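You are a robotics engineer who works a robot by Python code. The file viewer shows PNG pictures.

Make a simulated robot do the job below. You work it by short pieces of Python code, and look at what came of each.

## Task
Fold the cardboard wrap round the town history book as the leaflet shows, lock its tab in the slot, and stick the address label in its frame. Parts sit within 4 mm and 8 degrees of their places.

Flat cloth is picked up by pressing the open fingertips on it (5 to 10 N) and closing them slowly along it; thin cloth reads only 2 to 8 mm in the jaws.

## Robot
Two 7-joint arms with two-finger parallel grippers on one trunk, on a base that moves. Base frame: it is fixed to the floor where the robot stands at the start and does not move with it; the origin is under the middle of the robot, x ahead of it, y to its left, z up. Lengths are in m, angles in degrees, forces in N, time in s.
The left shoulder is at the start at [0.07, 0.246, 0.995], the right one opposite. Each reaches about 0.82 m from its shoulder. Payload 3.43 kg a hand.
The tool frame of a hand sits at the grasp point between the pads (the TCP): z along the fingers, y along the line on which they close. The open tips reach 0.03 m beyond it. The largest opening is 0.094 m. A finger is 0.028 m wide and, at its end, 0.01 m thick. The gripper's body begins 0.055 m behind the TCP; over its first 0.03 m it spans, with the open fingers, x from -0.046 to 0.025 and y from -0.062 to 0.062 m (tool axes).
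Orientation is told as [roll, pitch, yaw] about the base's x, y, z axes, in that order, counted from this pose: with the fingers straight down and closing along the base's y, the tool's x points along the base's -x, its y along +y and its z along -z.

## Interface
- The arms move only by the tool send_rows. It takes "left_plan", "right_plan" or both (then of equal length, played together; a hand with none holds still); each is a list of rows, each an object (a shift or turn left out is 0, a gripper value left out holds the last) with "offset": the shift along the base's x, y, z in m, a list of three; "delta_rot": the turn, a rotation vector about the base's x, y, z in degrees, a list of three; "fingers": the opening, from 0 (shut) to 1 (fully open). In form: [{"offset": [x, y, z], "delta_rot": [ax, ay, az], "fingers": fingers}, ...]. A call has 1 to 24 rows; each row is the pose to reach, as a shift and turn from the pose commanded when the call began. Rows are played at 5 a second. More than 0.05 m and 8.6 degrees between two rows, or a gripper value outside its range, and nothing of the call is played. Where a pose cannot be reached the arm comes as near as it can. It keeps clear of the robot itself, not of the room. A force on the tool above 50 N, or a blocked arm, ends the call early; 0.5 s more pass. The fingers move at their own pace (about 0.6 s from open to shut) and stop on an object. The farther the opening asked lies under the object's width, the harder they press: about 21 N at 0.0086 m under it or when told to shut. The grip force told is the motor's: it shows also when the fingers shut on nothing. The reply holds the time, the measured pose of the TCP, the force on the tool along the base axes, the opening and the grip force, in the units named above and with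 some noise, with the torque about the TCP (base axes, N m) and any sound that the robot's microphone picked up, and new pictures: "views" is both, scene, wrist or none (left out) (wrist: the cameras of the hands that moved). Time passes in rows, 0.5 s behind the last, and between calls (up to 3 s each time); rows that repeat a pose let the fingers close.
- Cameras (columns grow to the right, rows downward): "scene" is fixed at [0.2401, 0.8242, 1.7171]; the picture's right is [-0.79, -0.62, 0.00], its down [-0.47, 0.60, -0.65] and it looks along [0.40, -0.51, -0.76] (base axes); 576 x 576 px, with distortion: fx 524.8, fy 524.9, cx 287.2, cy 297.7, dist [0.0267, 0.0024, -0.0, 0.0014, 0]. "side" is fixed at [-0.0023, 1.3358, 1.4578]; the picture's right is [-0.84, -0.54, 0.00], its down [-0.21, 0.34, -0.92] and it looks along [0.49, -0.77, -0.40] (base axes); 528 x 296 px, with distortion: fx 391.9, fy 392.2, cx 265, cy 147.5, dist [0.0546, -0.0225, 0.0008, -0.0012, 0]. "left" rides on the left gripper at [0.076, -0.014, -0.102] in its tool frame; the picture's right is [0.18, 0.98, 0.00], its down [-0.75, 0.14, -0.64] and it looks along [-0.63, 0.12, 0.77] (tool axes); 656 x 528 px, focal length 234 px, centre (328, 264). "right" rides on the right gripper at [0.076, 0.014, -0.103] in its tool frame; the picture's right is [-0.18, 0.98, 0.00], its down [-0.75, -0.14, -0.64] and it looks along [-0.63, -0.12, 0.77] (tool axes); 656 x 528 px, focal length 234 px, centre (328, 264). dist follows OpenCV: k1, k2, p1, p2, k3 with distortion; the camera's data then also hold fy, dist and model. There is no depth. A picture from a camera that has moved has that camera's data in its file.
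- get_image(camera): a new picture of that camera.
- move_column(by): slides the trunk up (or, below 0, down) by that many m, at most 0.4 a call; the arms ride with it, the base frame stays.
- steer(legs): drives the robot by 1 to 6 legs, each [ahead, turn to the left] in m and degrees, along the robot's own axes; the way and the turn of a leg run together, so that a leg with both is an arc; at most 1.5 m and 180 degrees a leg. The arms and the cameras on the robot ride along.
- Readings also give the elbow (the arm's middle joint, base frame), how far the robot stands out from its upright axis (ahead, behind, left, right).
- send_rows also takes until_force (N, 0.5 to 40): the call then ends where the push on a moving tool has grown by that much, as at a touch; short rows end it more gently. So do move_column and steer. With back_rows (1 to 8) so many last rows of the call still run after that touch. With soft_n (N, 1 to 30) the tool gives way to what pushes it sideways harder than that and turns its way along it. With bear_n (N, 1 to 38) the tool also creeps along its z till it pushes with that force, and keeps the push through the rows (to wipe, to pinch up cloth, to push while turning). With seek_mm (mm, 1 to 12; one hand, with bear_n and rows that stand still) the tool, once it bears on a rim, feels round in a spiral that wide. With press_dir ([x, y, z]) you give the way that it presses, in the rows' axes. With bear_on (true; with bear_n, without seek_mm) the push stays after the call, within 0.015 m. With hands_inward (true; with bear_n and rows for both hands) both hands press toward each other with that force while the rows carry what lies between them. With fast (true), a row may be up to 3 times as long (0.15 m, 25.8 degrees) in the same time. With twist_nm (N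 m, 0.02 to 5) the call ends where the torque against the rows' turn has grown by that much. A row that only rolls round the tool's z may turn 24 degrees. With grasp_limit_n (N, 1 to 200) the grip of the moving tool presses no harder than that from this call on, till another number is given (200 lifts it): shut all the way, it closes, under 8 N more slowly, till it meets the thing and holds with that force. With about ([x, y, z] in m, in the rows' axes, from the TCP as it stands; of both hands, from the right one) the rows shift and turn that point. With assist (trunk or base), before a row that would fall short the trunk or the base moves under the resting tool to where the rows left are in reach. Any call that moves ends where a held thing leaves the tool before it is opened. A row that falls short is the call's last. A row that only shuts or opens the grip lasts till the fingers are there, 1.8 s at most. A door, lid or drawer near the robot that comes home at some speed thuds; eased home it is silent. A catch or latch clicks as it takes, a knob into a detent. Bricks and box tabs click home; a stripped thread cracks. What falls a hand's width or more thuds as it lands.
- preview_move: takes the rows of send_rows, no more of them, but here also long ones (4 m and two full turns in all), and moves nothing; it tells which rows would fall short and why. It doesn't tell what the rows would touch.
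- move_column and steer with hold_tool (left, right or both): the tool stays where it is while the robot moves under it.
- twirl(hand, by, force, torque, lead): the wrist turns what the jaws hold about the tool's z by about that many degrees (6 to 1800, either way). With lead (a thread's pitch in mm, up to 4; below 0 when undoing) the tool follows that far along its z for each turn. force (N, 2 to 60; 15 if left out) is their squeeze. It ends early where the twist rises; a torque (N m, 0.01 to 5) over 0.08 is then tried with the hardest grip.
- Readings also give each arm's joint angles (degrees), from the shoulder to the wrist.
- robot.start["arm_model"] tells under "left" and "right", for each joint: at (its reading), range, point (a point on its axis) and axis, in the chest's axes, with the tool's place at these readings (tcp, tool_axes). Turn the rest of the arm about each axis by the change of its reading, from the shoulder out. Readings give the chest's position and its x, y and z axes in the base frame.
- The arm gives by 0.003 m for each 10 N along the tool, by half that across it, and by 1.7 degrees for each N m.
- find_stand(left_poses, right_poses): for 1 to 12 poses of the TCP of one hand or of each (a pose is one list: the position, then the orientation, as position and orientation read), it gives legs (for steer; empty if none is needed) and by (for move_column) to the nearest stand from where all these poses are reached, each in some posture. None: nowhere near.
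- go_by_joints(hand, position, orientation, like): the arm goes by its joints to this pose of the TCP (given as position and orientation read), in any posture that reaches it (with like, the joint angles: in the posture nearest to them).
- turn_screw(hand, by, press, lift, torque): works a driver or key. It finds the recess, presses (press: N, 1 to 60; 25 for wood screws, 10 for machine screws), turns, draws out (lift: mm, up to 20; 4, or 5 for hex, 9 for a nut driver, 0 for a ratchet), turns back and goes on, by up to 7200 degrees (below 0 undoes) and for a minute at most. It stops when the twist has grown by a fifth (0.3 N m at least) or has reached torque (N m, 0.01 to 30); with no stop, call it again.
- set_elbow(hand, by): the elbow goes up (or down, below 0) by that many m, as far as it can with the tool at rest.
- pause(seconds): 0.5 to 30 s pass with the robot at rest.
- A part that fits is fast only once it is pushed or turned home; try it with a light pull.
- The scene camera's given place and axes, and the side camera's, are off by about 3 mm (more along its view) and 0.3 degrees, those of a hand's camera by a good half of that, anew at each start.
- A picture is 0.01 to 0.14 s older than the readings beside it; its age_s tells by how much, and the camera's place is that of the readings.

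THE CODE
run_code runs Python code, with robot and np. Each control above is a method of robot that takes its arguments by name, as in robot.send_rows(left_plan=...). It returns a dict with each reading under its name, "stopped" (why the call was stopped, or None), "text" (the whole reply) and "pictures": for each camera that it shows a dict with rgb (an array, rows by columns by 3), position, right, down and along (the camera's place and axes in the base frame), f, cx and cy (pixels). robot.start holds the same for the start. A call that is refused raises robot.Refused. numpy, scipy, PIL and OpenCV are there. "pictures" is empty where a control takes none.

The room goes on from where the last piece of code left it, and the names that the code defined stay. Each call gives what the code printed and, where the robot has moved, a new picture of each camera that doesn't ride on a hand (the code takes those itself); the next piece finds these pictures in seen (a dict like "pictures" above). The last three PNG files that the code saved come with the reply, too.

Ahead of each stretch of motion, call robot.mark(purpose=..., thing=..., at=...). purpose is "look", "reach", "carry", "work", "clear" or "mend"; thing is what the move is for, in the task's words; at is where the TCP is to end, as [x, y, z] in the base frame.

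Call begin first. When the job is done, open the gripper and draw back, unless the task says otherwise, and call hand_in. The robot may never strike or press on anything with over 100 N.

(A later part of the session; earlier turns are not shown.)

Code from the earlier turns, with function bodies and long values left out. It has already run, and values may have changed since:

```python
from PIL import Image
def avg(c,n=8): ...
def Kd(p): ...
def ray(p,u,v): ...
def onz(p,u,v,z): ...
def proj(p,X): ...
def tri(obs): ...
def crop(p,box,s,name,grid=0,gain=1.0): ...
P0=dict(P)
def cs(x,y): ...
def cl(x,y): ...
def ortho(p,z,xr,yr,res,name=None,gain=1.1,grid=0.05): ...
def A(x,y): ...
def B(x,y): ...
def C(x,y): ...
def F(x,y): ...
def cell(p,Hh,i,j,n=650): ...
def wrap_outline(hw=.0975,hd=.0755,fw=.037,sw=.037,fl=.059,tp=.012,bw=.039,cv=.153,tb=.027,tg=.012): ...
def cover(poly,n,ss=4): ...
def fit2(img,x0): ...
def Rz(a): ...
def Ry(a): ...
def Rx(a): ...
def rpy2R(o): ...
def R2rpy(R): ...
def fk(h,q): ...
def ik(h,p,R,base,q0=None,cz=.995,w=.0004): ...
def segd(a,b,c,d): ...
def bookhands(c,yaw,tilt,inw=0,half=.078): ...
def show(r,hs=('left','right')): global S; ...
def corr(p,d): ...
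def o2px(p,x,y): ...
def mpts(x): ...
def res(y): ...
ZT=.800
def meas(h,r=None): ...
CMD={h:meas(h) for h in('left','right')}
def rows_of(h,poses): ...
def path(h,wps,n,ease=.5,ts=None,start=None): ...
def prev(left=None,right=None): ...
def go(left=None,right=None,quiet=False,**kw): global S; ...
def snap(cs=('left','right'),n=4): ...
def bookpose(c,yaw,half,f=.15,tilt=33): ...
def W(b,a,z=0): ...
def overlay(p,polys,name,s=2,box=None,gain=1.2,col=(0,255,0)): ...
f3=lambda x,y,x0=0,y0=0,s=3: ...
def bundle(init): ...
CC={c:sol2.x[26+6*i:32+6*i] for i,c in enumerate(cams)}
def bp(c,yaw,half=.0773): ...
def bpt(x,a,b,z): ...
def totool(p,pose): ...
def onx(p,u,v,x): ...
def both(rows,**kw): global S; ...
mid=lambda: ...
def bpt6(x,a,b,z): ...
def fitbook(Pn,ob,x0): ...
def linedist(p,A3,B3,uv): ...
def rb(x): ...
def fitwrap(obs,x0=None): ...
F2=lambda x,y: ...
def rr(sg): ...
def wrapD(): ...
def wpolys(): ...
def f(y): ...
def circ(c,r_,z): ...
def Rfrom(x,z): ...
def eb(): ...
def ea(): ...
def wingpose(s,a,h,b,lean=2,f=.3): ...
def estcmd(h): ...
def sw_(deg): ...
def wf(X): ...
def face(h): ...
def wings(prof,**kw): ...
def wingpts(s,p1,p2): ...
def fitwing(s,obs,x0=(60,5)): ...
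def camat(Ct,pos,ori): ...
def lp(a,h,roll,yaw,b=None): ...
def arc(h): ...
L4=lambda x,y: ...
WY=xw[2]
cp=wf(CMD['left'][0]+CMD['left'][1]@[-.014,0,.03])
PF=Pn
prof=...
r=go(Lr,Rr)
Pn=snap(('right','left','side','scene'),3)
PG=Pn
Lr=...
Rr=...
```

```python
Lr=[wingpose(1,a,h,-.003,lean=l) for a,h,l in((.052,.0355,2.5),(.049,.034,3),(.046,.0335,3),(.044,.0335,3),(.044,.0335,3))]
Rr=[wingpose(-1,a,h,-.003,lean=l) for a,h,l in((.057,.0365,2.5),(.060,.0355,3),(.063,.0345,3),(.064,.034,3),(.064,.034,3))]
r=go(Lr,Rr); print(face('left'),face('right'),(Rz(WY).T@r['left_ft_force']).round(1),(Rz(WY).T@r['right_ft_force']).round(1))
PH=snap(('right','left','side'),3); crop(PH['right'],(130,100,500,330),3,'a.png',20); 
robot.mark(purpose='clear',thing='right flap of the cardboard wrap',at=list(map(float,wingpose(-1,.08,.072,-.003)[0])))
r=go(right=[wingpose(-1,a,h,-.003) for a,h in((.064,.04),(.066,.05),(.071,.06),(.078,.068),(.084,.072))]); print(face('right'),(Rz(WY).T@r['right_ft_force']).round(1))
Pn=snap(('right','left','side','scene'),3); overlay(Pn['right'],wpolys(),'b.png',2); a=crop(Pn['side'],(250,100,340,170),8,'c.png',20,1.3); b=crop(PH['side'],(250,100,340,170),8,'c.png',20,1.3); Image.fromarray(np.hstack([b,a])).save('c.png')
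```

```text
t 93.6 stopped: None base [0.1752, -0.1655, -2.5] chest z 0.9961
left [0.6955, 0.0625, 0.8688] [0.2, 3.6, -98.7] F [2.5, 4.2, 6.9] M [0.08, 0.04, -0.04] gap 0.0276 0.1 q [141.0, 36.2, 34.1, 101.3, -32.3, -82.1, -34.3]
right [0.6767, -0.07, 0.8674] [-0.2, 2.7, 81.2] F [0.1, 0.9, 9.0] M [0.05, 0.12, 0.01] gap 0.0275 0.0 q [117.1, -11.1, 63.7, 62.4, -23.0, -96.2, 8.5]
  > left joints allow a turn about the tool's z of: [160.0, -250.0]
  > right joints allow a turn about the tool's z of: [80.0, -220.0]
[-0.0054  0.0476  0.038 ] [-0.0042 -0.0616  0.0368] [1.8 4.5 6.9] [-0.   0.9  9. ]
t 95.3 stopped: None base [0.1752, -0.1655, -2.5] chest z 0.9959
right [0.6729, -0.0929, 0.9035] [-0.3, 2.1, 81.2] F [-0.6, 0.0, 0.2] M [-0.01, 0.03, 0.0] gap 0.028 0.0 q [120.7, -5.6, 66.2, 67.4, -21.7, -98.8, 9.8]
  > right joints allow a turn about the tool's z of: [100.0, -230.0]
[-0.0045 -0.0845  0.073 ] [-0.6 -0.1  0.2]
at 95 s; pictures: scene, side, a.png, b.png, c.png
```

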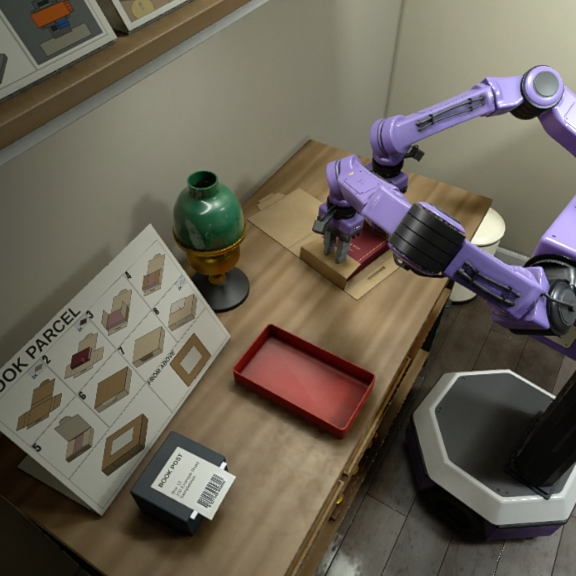

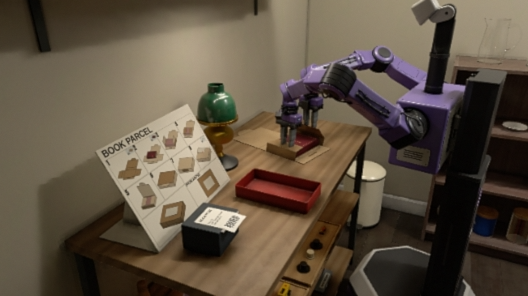

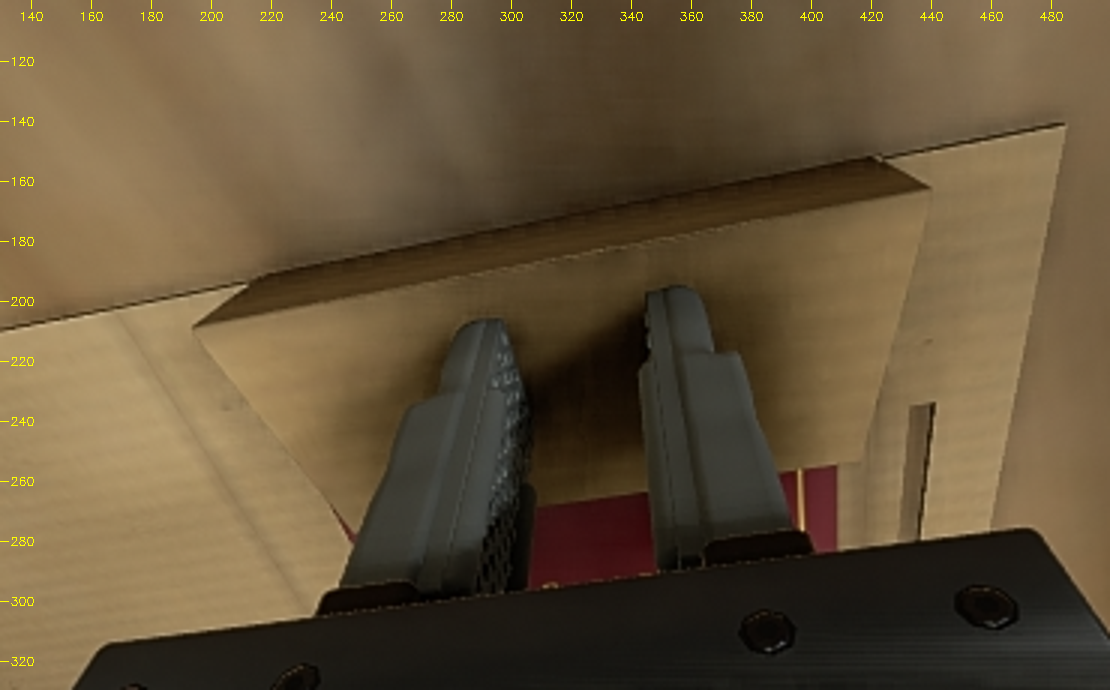

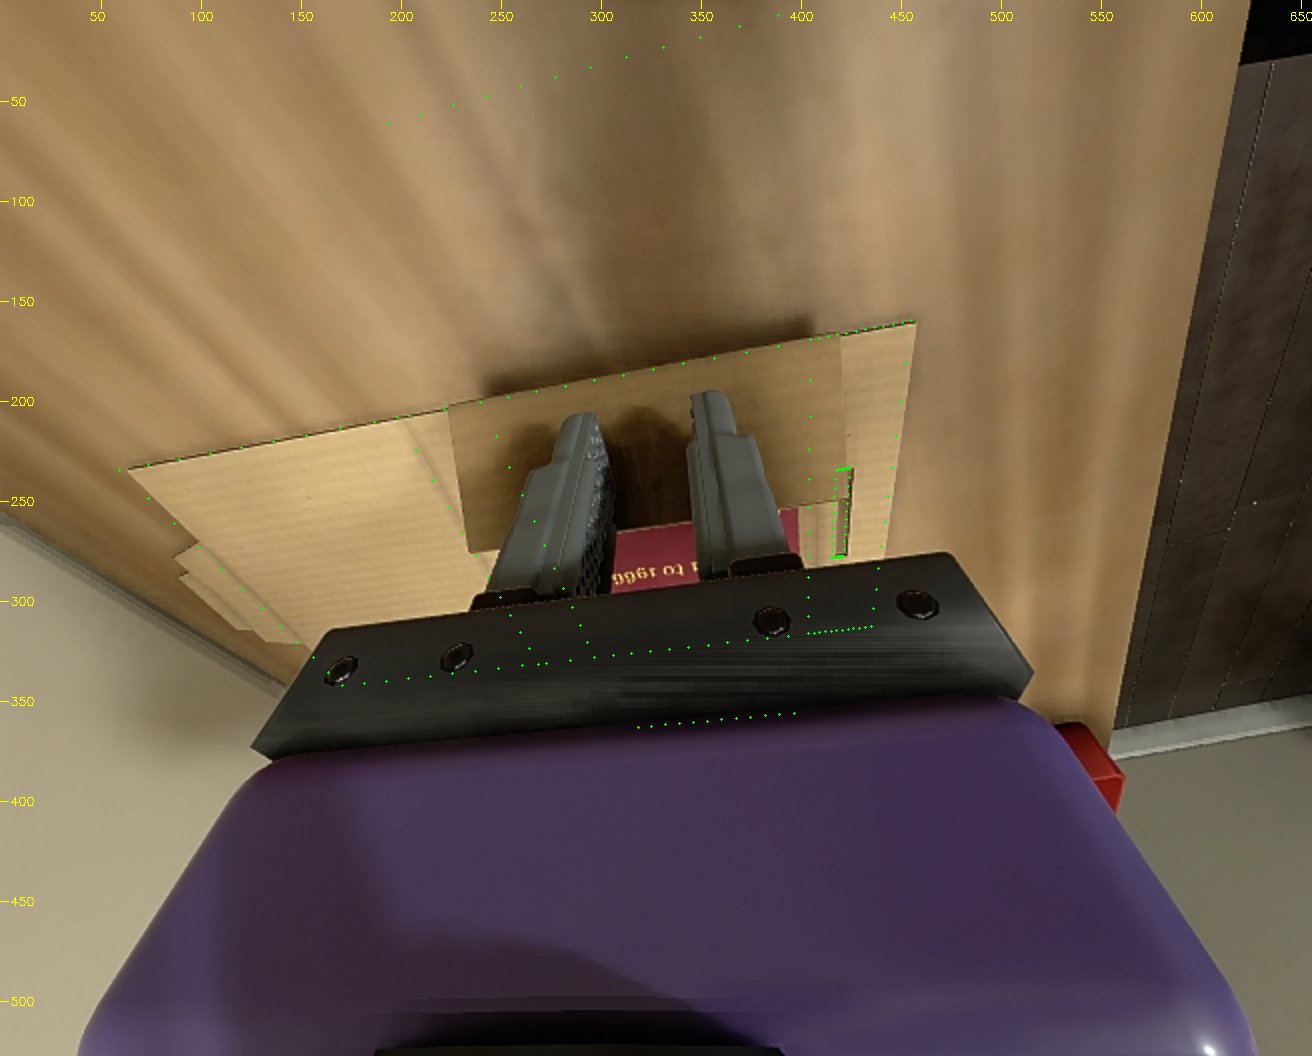

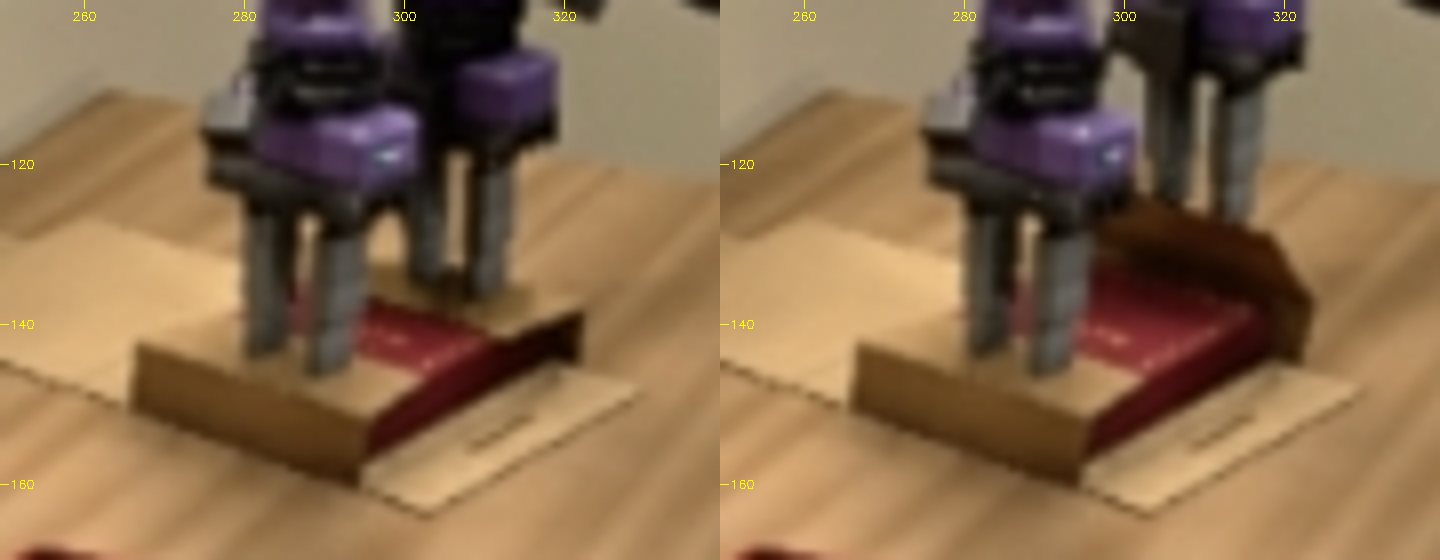

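```python
PI=Pn
fitwing(-1,[(PH['right'],'kf',f3(931,188,130,100,3)),(PH['right'],'kb',f3(192,327,130,100,3)),(PH['right'],'tf',f3(861,462,130,100,3))],(90,90))
x=fitwing(-1,[(PI['right'],'kf',F2(840,334)),(PI['right'],'kb',F2(448,407)),(PI['right'],'tf',F2(848,497)),(PI['right'],'tb',F2(469,553))],(70,60))
print({k:wf(v) for k,v in wingpts(-1,*x).items()})
Image.fromarray(PI['left']['rgb']).resize((1312,1056),Image.BICUBIC).save('a.png')
```

```text
wing -1 [83.  96.7] [-1.9  0.2 -3.2  0.7 -1.3  0.7]
wing -1 [70.9 55.5] [-2.5 -0.3 -3.9  0.5 -3.7  1.4 -2.8  0.8]
{'kf': array([-0.0741, -0.1086,  0.036 ]), 'kb': array([ 0.0741, -0.1086,  0.036 ]), 'tf': array([-0.0638, -0.0731,  0.0841]), 'tb': array([ 0.0638, -0.0731,  0.0841]), 'hf': array([-0.0741, -0.0965,  0.001 ]), 'hb': array([ 0.0741, -0.0965,  0.001 ])}
at 95 s; pictures: a.png
```

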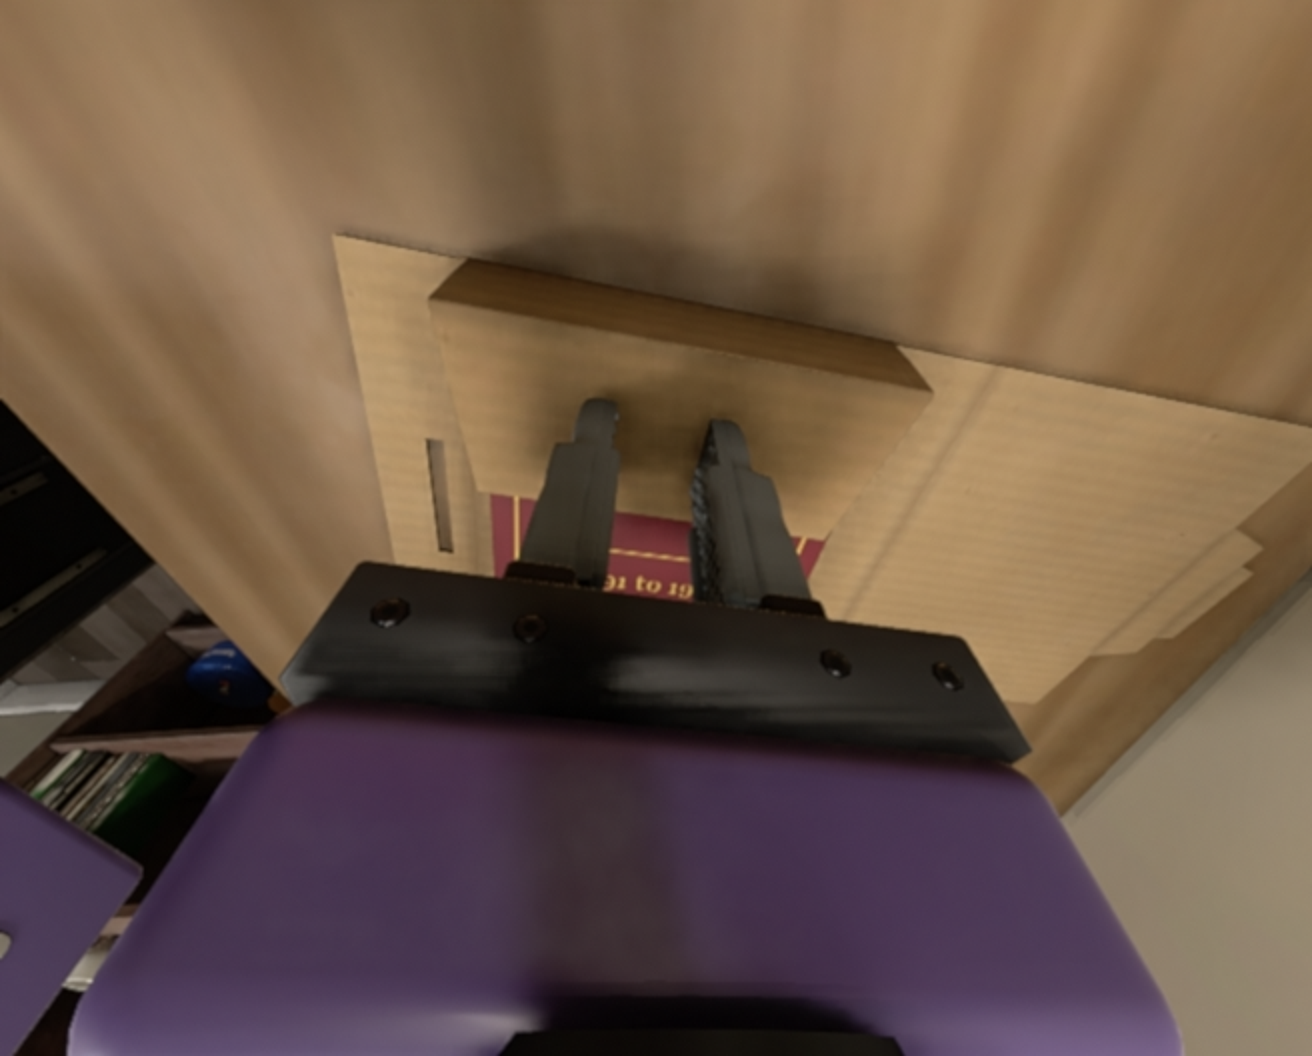

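```python
robot.mark(purpose='work',thing='side flaps of the cardboard wrap',at=list(map(float,wingpose(1,.074,.032,-.003)[0])))
pr=[(.084,.066,3),(.080,.059,4),(.076,.051,5),(.073,.043,6),(.072,.037,6),(.072,.033,6),(.074,.032,6),(.076,.032,6),(.076,.032,6)]
plf=[(.046,.0335,3),(.050,.0335,4),(.055,.0335,5),(.060,.0335,6),(.065,.033,6),(.069,.0325,6),(.073,.032,6),(.076,.032,6),(.076,.032,6)]
r=go([wingpose(1,a,h,-.003,lean=l) for a,h,l in plf],[wingpose(-1,a,h,-.003,lean=l) for a,h,l in pr]); print(face('left'),face('right'),(Rz(WY).T@r['left_ft_force']).round(1),(Rz(WY).T@r['right_ft_force']).round(1))
PJ=snap(('right','left','side'),3); overlay(PJ['right'],wpolys(),'a.png',3,(130,100,530,330)); overlay(PJ['left'],wpolys(),'b.png',3,(130,100,530,330)); crop(PJ['side'],(250,100,340,170),12,'c.png',20,1.3);
```

```text
t 97.3 stopped: None base [0.1752, -0.1655, -2.5] chest z 0.9947
left [0.6989, 0.0805, 0.8675] [-0.2, 5.0, -98.8] F [-3.5, -9.1, 14.1] M [-0.43, 0.12, -0.12] gap 0.0273 0.0 q [141.3, 37.1, 32.2, 100.3, -33.0, -83.0, -36.2]
right [0.6735, -0.0839, 0.8691] [0.0, 5.4, 81.3] F [0.5, 1.7, 9.6] M [0.12, -0.04, 0.0] gap 0.028 0.0 q [117.3, -11.0, 63.0, 62.5, -21.8, -99.3, 9.6]
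  > left joints allow a turn about the tool's z of: [160.0, -250.0]
  > right joints allow a turn about the tool's z of: [80.0, -220.0]
[-0.0049  0.0667  0.0364] [-0.0054 -0.0772  0.0379] [-2.1 -9.5 14.1] [0.2 1.8 9.6]
at 97 s; pictures: scene, side, a.png, b.png, c.png
```

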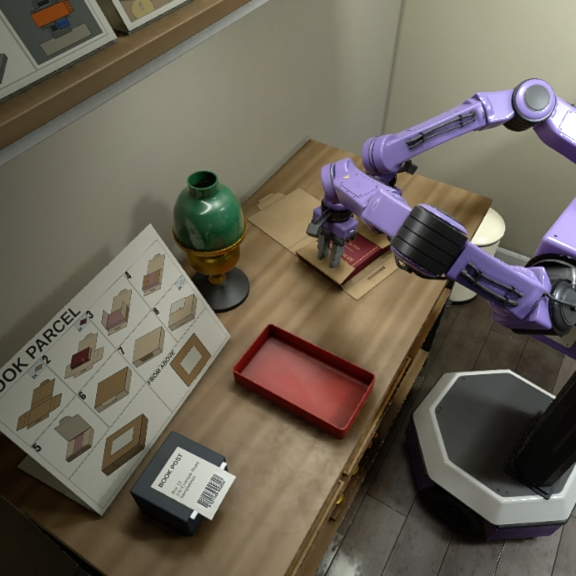

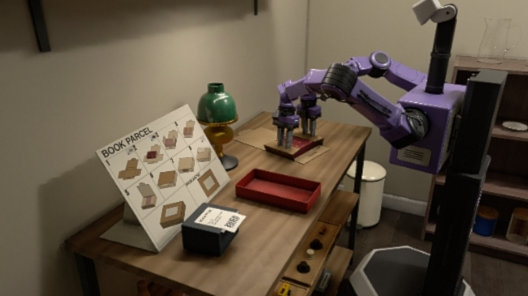

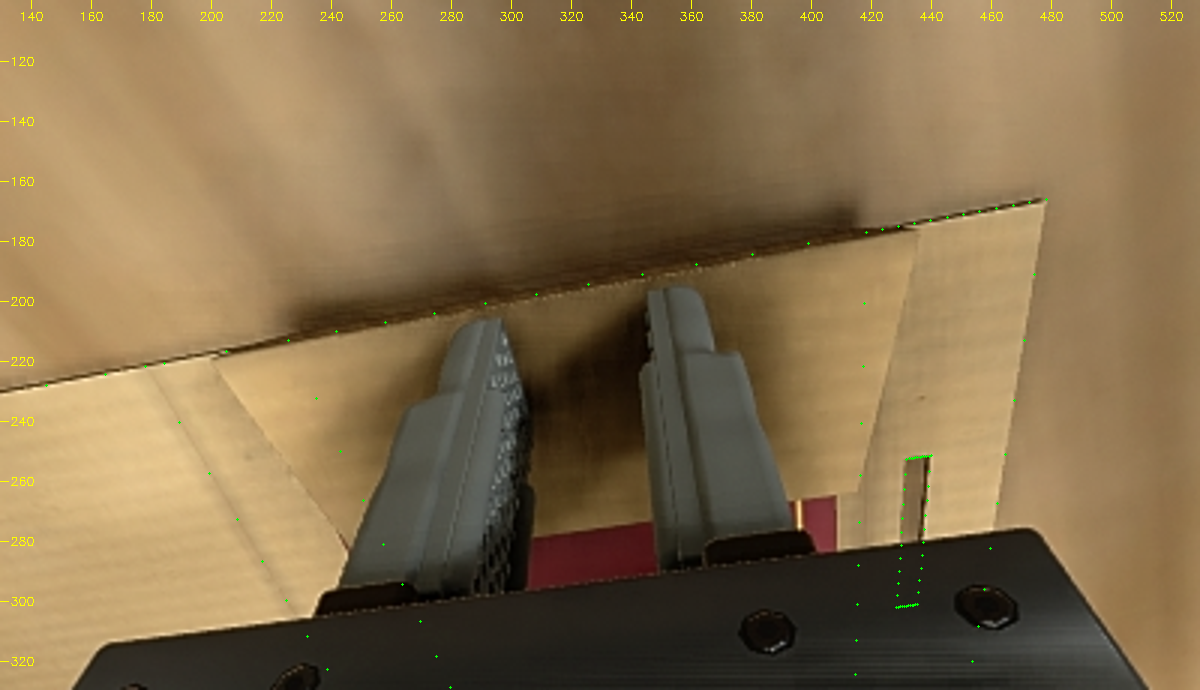

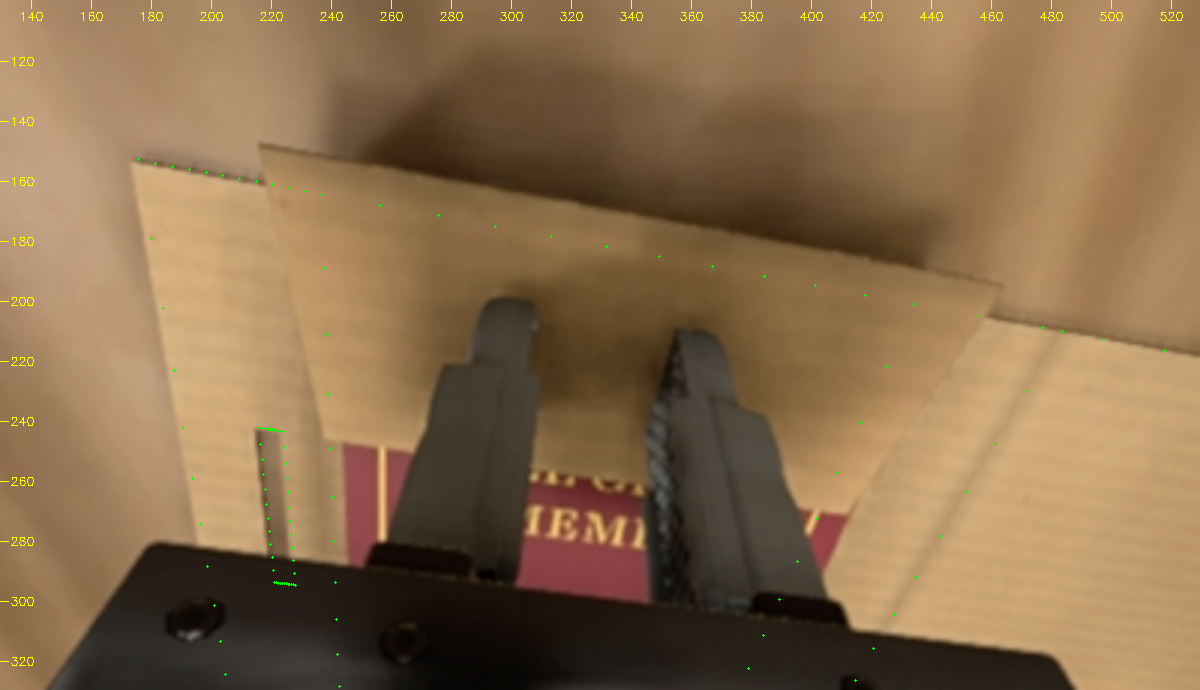

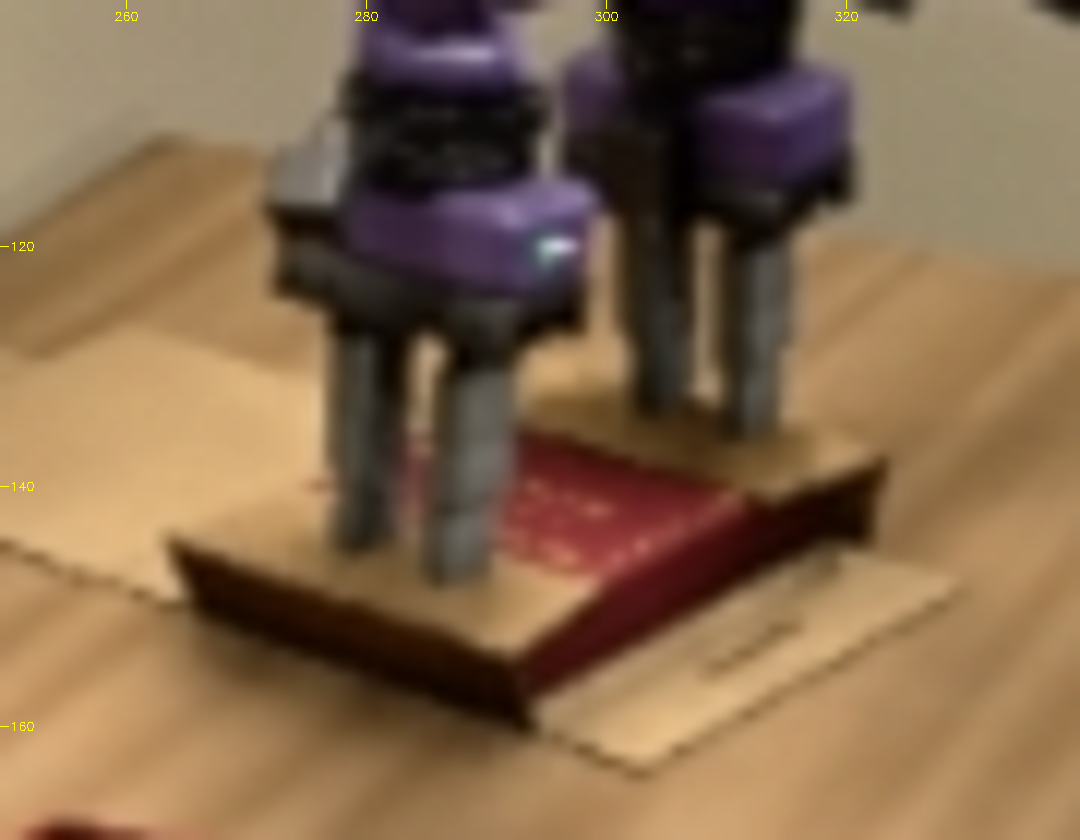

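```python
fitwing(1,[(PJ['left'],'kf',f3(258,145,130,100,3)),(PJ['left'],'kb',f3(1003,286,130,100,3)),(PJ['left'],'tf',f3(326,439,130,100,3))],(60,120))
fitwing(-1,[(PJ['right'],'kf',f3(918,229,130,100,3)),(PJ['right'],'kb',f3(210,358,130,100,3)),(PJ['right'],'tf',f3(857,492,130,100,3))],(70,110))
print(CMD['left'][0],meas('left')[0],CMD['right'][0])
# the commanded poses are those last asked for
CMD['left']=wingpose(1,.076,.032,-.003,lean=6)[:2]; CMD['right']=wingpose(-1,.076,.032,-.003,lean=6)[:2]
pr=[(.081,.0335,6),(.086,.034,6),(.090,.034,6),(.092,.034,6),(.090,.036,6),(.087,.041,5),(.088,.052,4),(.092,.066,3),(.100,.082,2),(.110,.098,2)]
plf=[(.074,.033,6),(.072,.034,6),(.071,.034,6),(.071,.034,6),(.070,.036,6),(.070,.041,5),(.072,.052,4),(.078,.066,3),(.090,.082,2),(.105,.098,2)]
r=go([wingpose(1,a,h,-.003,lean=l) for a,h,l in plf],[wingpose(-1,a,h,-.003,lean=l) for a,h,l in pr]); print(face('left'),face('right'))
PK=snap(('right','left','side','scene'),3); overlay(PK['right'],wpolys(),'a.png',3,(100,100,530,360)); overlay(PK['left'],wpolys(),'b.png',3,(150,100,580,360)); crop(PK['side'],(250,100,340,170),12,'c.png',20,1.3);
```

```text
wing 1 [ 65.2 112.1] [ 1.8 -0.1  1.8  0.6  0.5  0.3]
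wing -1 [ 74.6 105.9] [ 1.3 -0.2 -1.   0.8  0.7 -0.4]
[0.6989 0.0805 0.8675] [0.6989 0.0805 0.8675] [ 0.6735 -0.0839  0.8691]
t 100.0 stopped: None base [0.1752, -0.1655, -2.5] chest z 0.9944
left [0.7075, 0.1173, 0.9238] [-0.3, 1.7, -98.7] F [-0.6, -0.1, 0.1] M [-0.02, 0.0, -0.04] gap 0.0278 0.1 q [146.8, 41.6, 32.2, 95.1, -25.1, -93.3, -40.3]
right [0.6691, -0.1185, 0.9296] [0.3, 1.9, 81.2] F [-0.7, 0.1, -0.8] M [0.0, 0.02, 0.03] gap 0.028 0.1 q [124.5, -0.5, 66.4, 72.1, -19.0, -100.7, 9.7]
  > left joints allow a turn about the tool's z of: [180.0, -270.0]
  > right joints allow a turn about the tool's z of: [120.0, -230.0]
[-0.0019  0.1026  0.0934] [-0.0048 -0.1102  0.0992]
at 100 s; pictures: scene, side, a.png, b.png, c.png
```

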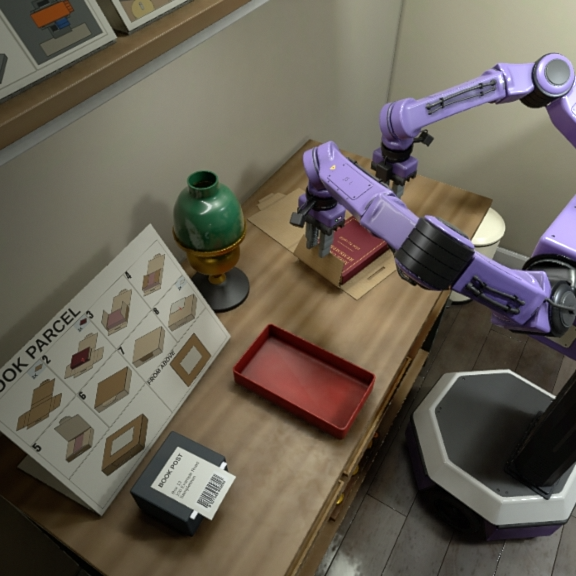

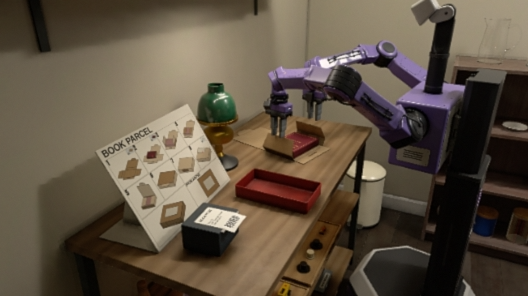

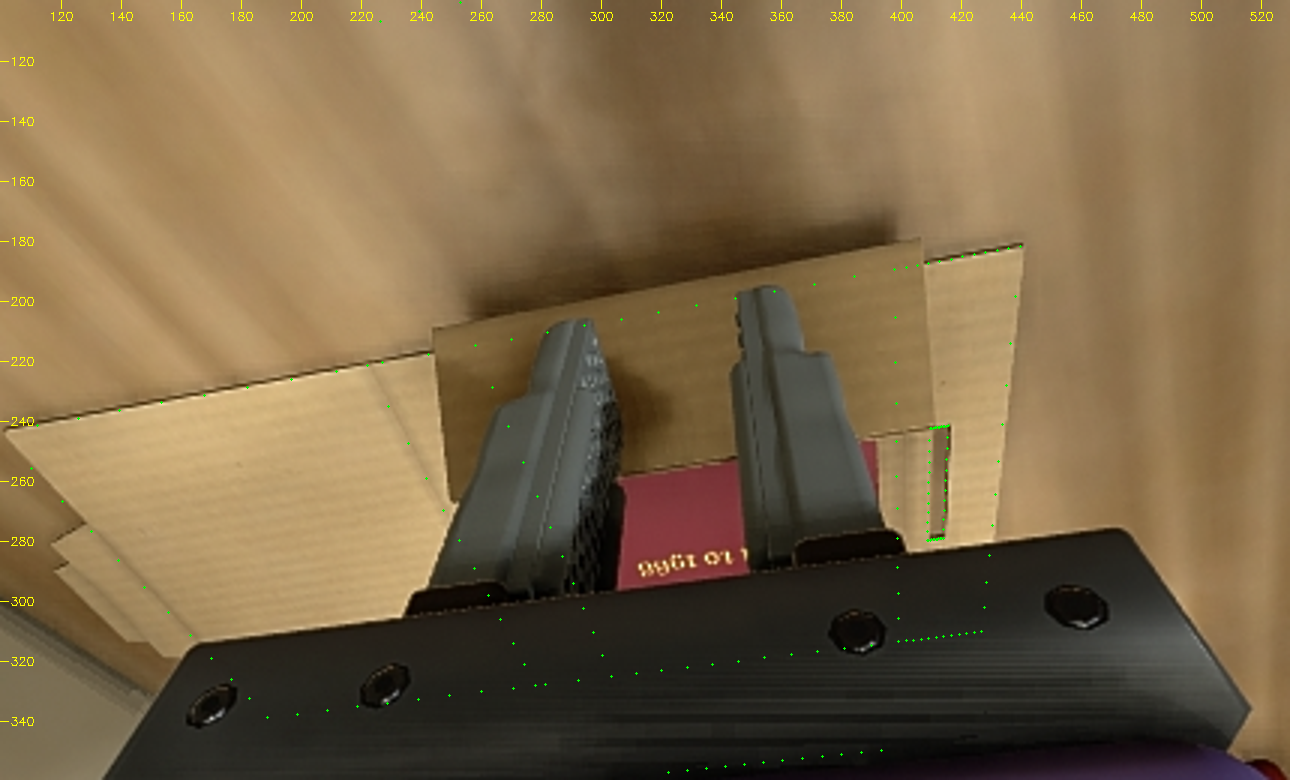

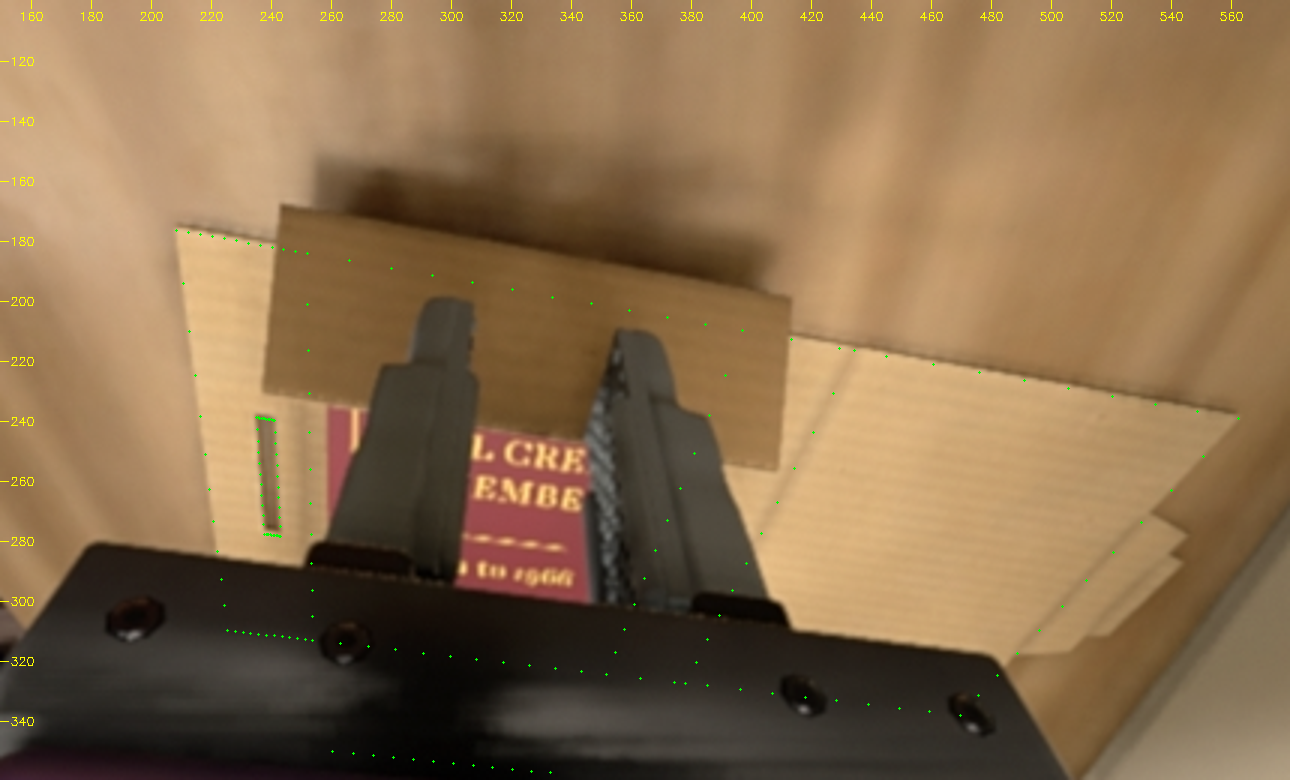

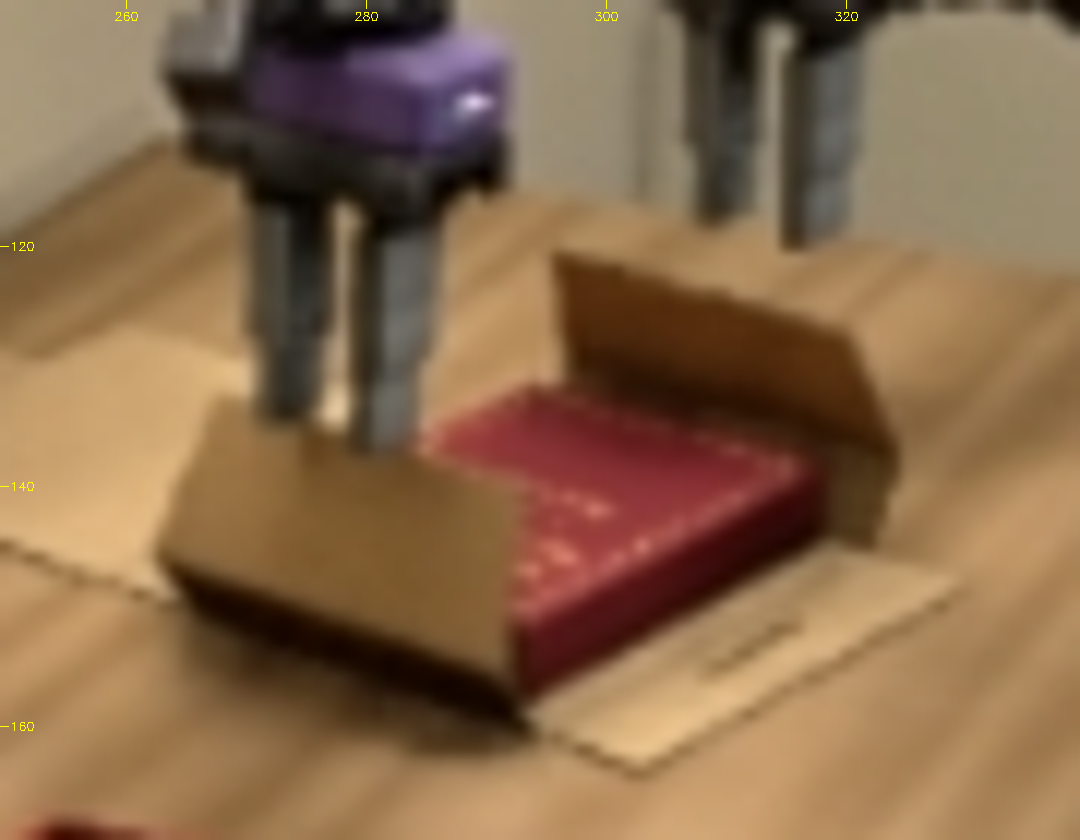

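```python
for h in CMD: CMD[h]=meas(h)
R3=lambda x,y:f3(x,y,100,100,3); L3=lambda x,y:f3(x,y,150,100,3)
xw=fitwrap([(PK['right'],'cR',R3(5,432)),(PK['right'],'ffR',R3(1023,245)),(PK['right'],'sRf',R3(951,425)),(PK['left'],'ffL',L3(175,228)),(PK['left'],'cL',L3(1239,414)),(PK['left'],'sLf',L3(255,415))])
WC=np.array([xw[0],xw[1],ZT]); WY=xw[2]
xl=fitwing(1,[(PK['left'],'kf',L3(281,205)),(PK['left'],'kb',L3(792,297)),(PK['left'],'tf',L3(261,392)),(PK['left'],'tb',L3(779,471))],(50,70))
xr=fitwing(-1,[(PK['right'],'kf',R3(921,237)),(PK['right'],'kb',R3(432,330)),(PK['right'],'tf',R3(935,426)),(PK['right'],'tb',R3(451,502))],(55,70))
print({k:wf(v) for k,v in wingpts(1,*xl).items()}); print({k:wf(v) for k,v in wingpts(-1,*xr).items()})
```

```text
wrap [ 6.9110e-01  3.4000e-03 -8.4128e+00] [-1.2  0.8 -0.3  0.5 -0.4  0.3 -0.9  0.  -0.3  0.4 -0.6  0.3]
wing 1 [52.  62.6] [-2.3 -0.2 -0.8  0.4 -1.4 -0.5 -1.8 -0.6]
wing -1 [56.2 61.2] [-0.1  0.3 -0.6  0.2 -0.8 -0.  -0.1 -0.2]
{'kf': array([-0.0741,  0.1193,  0.0302]), 'kb': array([0.0741, 0.1193, 0.0302]), 'tf': array([-0.0638,  0.0943,  0.0845]), 'tb': array([0.0638, 0.0943, 0.0845]), 'hf': array([-0.0741,  0.0965,  0.001 ]), 'hb': array([0.0741, 0.0965, 0.001 ])}
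{'kf': array([-0.0741, -0.1171,  0.0317]), 'kb': array([ 0.0741, -0.1171,  0.0317]), 'tf': array([-0.0638, -0.0897,  0.0849]), 'tb': array([ 0.0638, -0.0897,  0.0849]), 'hf': array([-0.0741, -0.0965,  0.001 ]), 'hb': array([ 0.0741, -0.0965,  0.001 ])}
at 100 s; pictures: none, as the robot has not moved
```

```python
ortho(PK['right'],ZT,(.38,.62),(-.30,.25),.0005,'a.png',1.3); ortho(PK['scene'],ZT,(.38,.62),(-.30,.35),.0005,'b.png',1.3); ortho(corr(P0['left'],CC['left']),ZT,(.38,.62),(-.30,.35),.0005,'c.png',1.3);
```

```text
at 100 s; pictures: a.png, b.png, c.png
```

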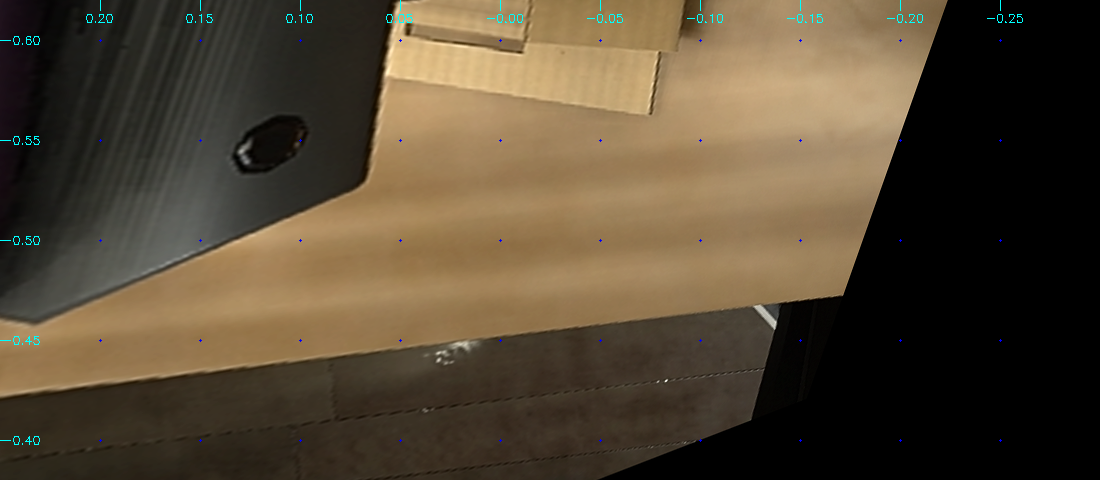

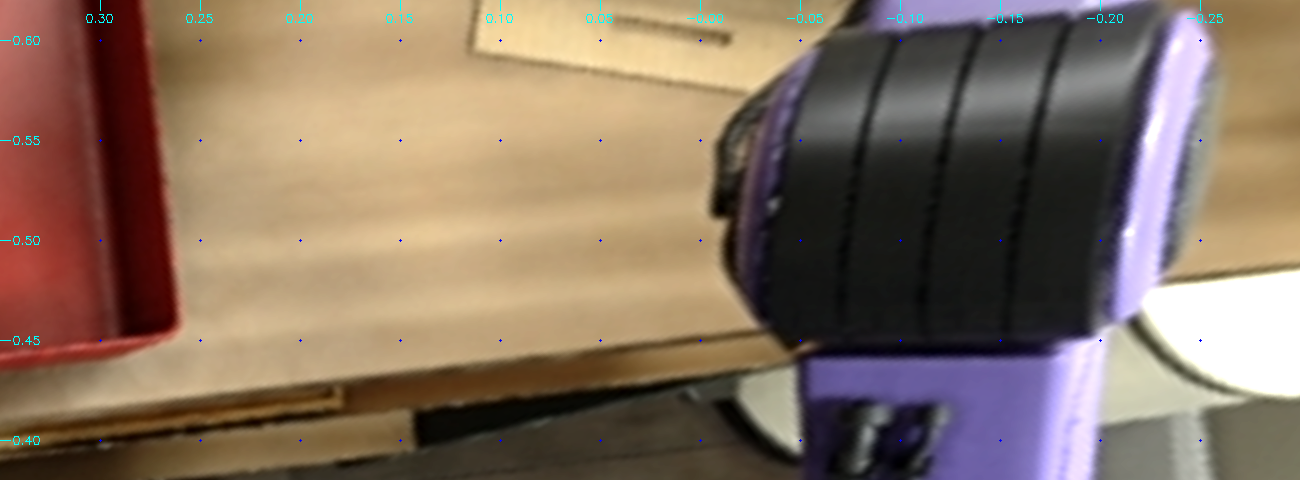

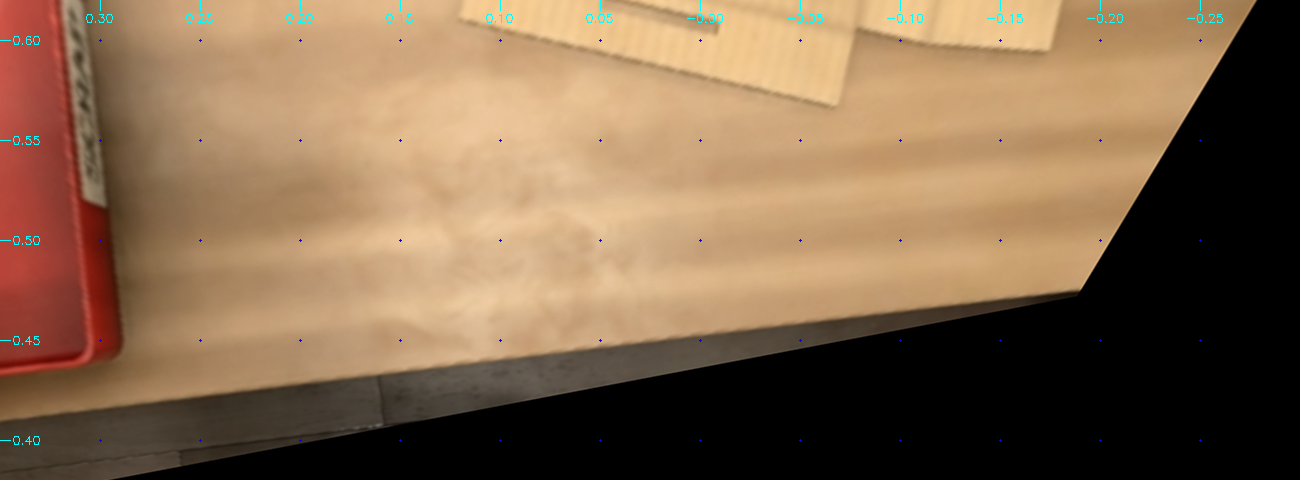

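```python
P=snap(('scene','side','left','right'),4)
overlay(P['scene'],wpolys(),'a.png',s=2)
crop(P['side'],(0,0,528,296),2,'b.png',50,1.1)
im=np.hstack([P['left']['rgb'],P['right']['rgb']]); Image.fromarray(im.astype(np.uint8)).save('c.png')
print(wrapD())
```

```text
{'ffL': array([0.59203579, 0.11555483, 0.80181097]), 'bFL': array([0.63197037, 0.10964867, 0.80181097]), 'bBL': array([0.77851629, 0.08797514, 0.80181097]), 'wLf': array([0.65632231, 0.20389039, 0.80181097]), 'wLb': array([0.78248609, 0.1852313 , 0.80181097]), 'kL': array([0.81995936, 0.08184589, 0.80181097]), 'cL': array([0.97487499, 0.05893452, 0.80181097]), 'tL': array([0.96779293, 0.01104905, 0.80181097]), 't2L': array([ 9.91412923e-01, -4.79312421e-04,  8.01810973e-01]), 'gL': array([ 0.99978736, -0.01667924,  0.80181097]), 'sLb': array([0.60945355, 0.04551752, 0.80181097]), 'sLf': array([0.60278344, 0.046504  , 0.80181097]), 'ffR': array([ 0.56381356, -0.07527025,  0.80181097]), 'bFR': array([ 0.60374814, -0.08117641,  0.80181097]), 'bBR': array([ 0.75029406, -0.10284994,  0.80181097]), 'wRf': array([ 0.59977834, -0.17843256,  0.80181097]), 'wRb': array([ 0.72594212, -0.19709166,  0.80181097]), 'kR': array([ 0.79173713, -0.10897919,  0.80181097]), 'cR': array([ 0.94665276, -0.13189056,  0.80181097]), 'tR': array([ 0.95373482, -0.0840051 ,  0.80181097]), 't2R': array([ 0.97968064, -0.07980731,  0.80181097]), 'gR': array([ 0.99238581, -0.06672497,  0.80181097]), 'sRb': array([ 0.60075868, -0.01327298,  0.80181097]), 'sRf': array([ 0.59408857, -0.0122865 ,  0.80181097]), 'Bnl0': array([ 0.81980308, -0.20255605,  0.79981097]), 'Bnl1': array([ 0.81980308, -0.20255605,  0.82929118]), 'Bnr0': array([ 0.8302351 , -0.32871556,  0.79981097]), 'Bnr1': array([ 0.8302351 , -0.32871556,  0.82929118]), 'Bfl0': array([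 0.99793116, -0.1878268 ,  0.79981097]), 'Bfl1': array([ 0.99793116, -0.1878268 ,  0.82929118]), 'Bfr0': array([ 1.00836318, -0.31398631,  0.79981097]), 'Bfr1': array([ 1.00836318, -0.31398631,  0.82929118])}
at 100 s; pictures: a.png, b.png, c.png
```

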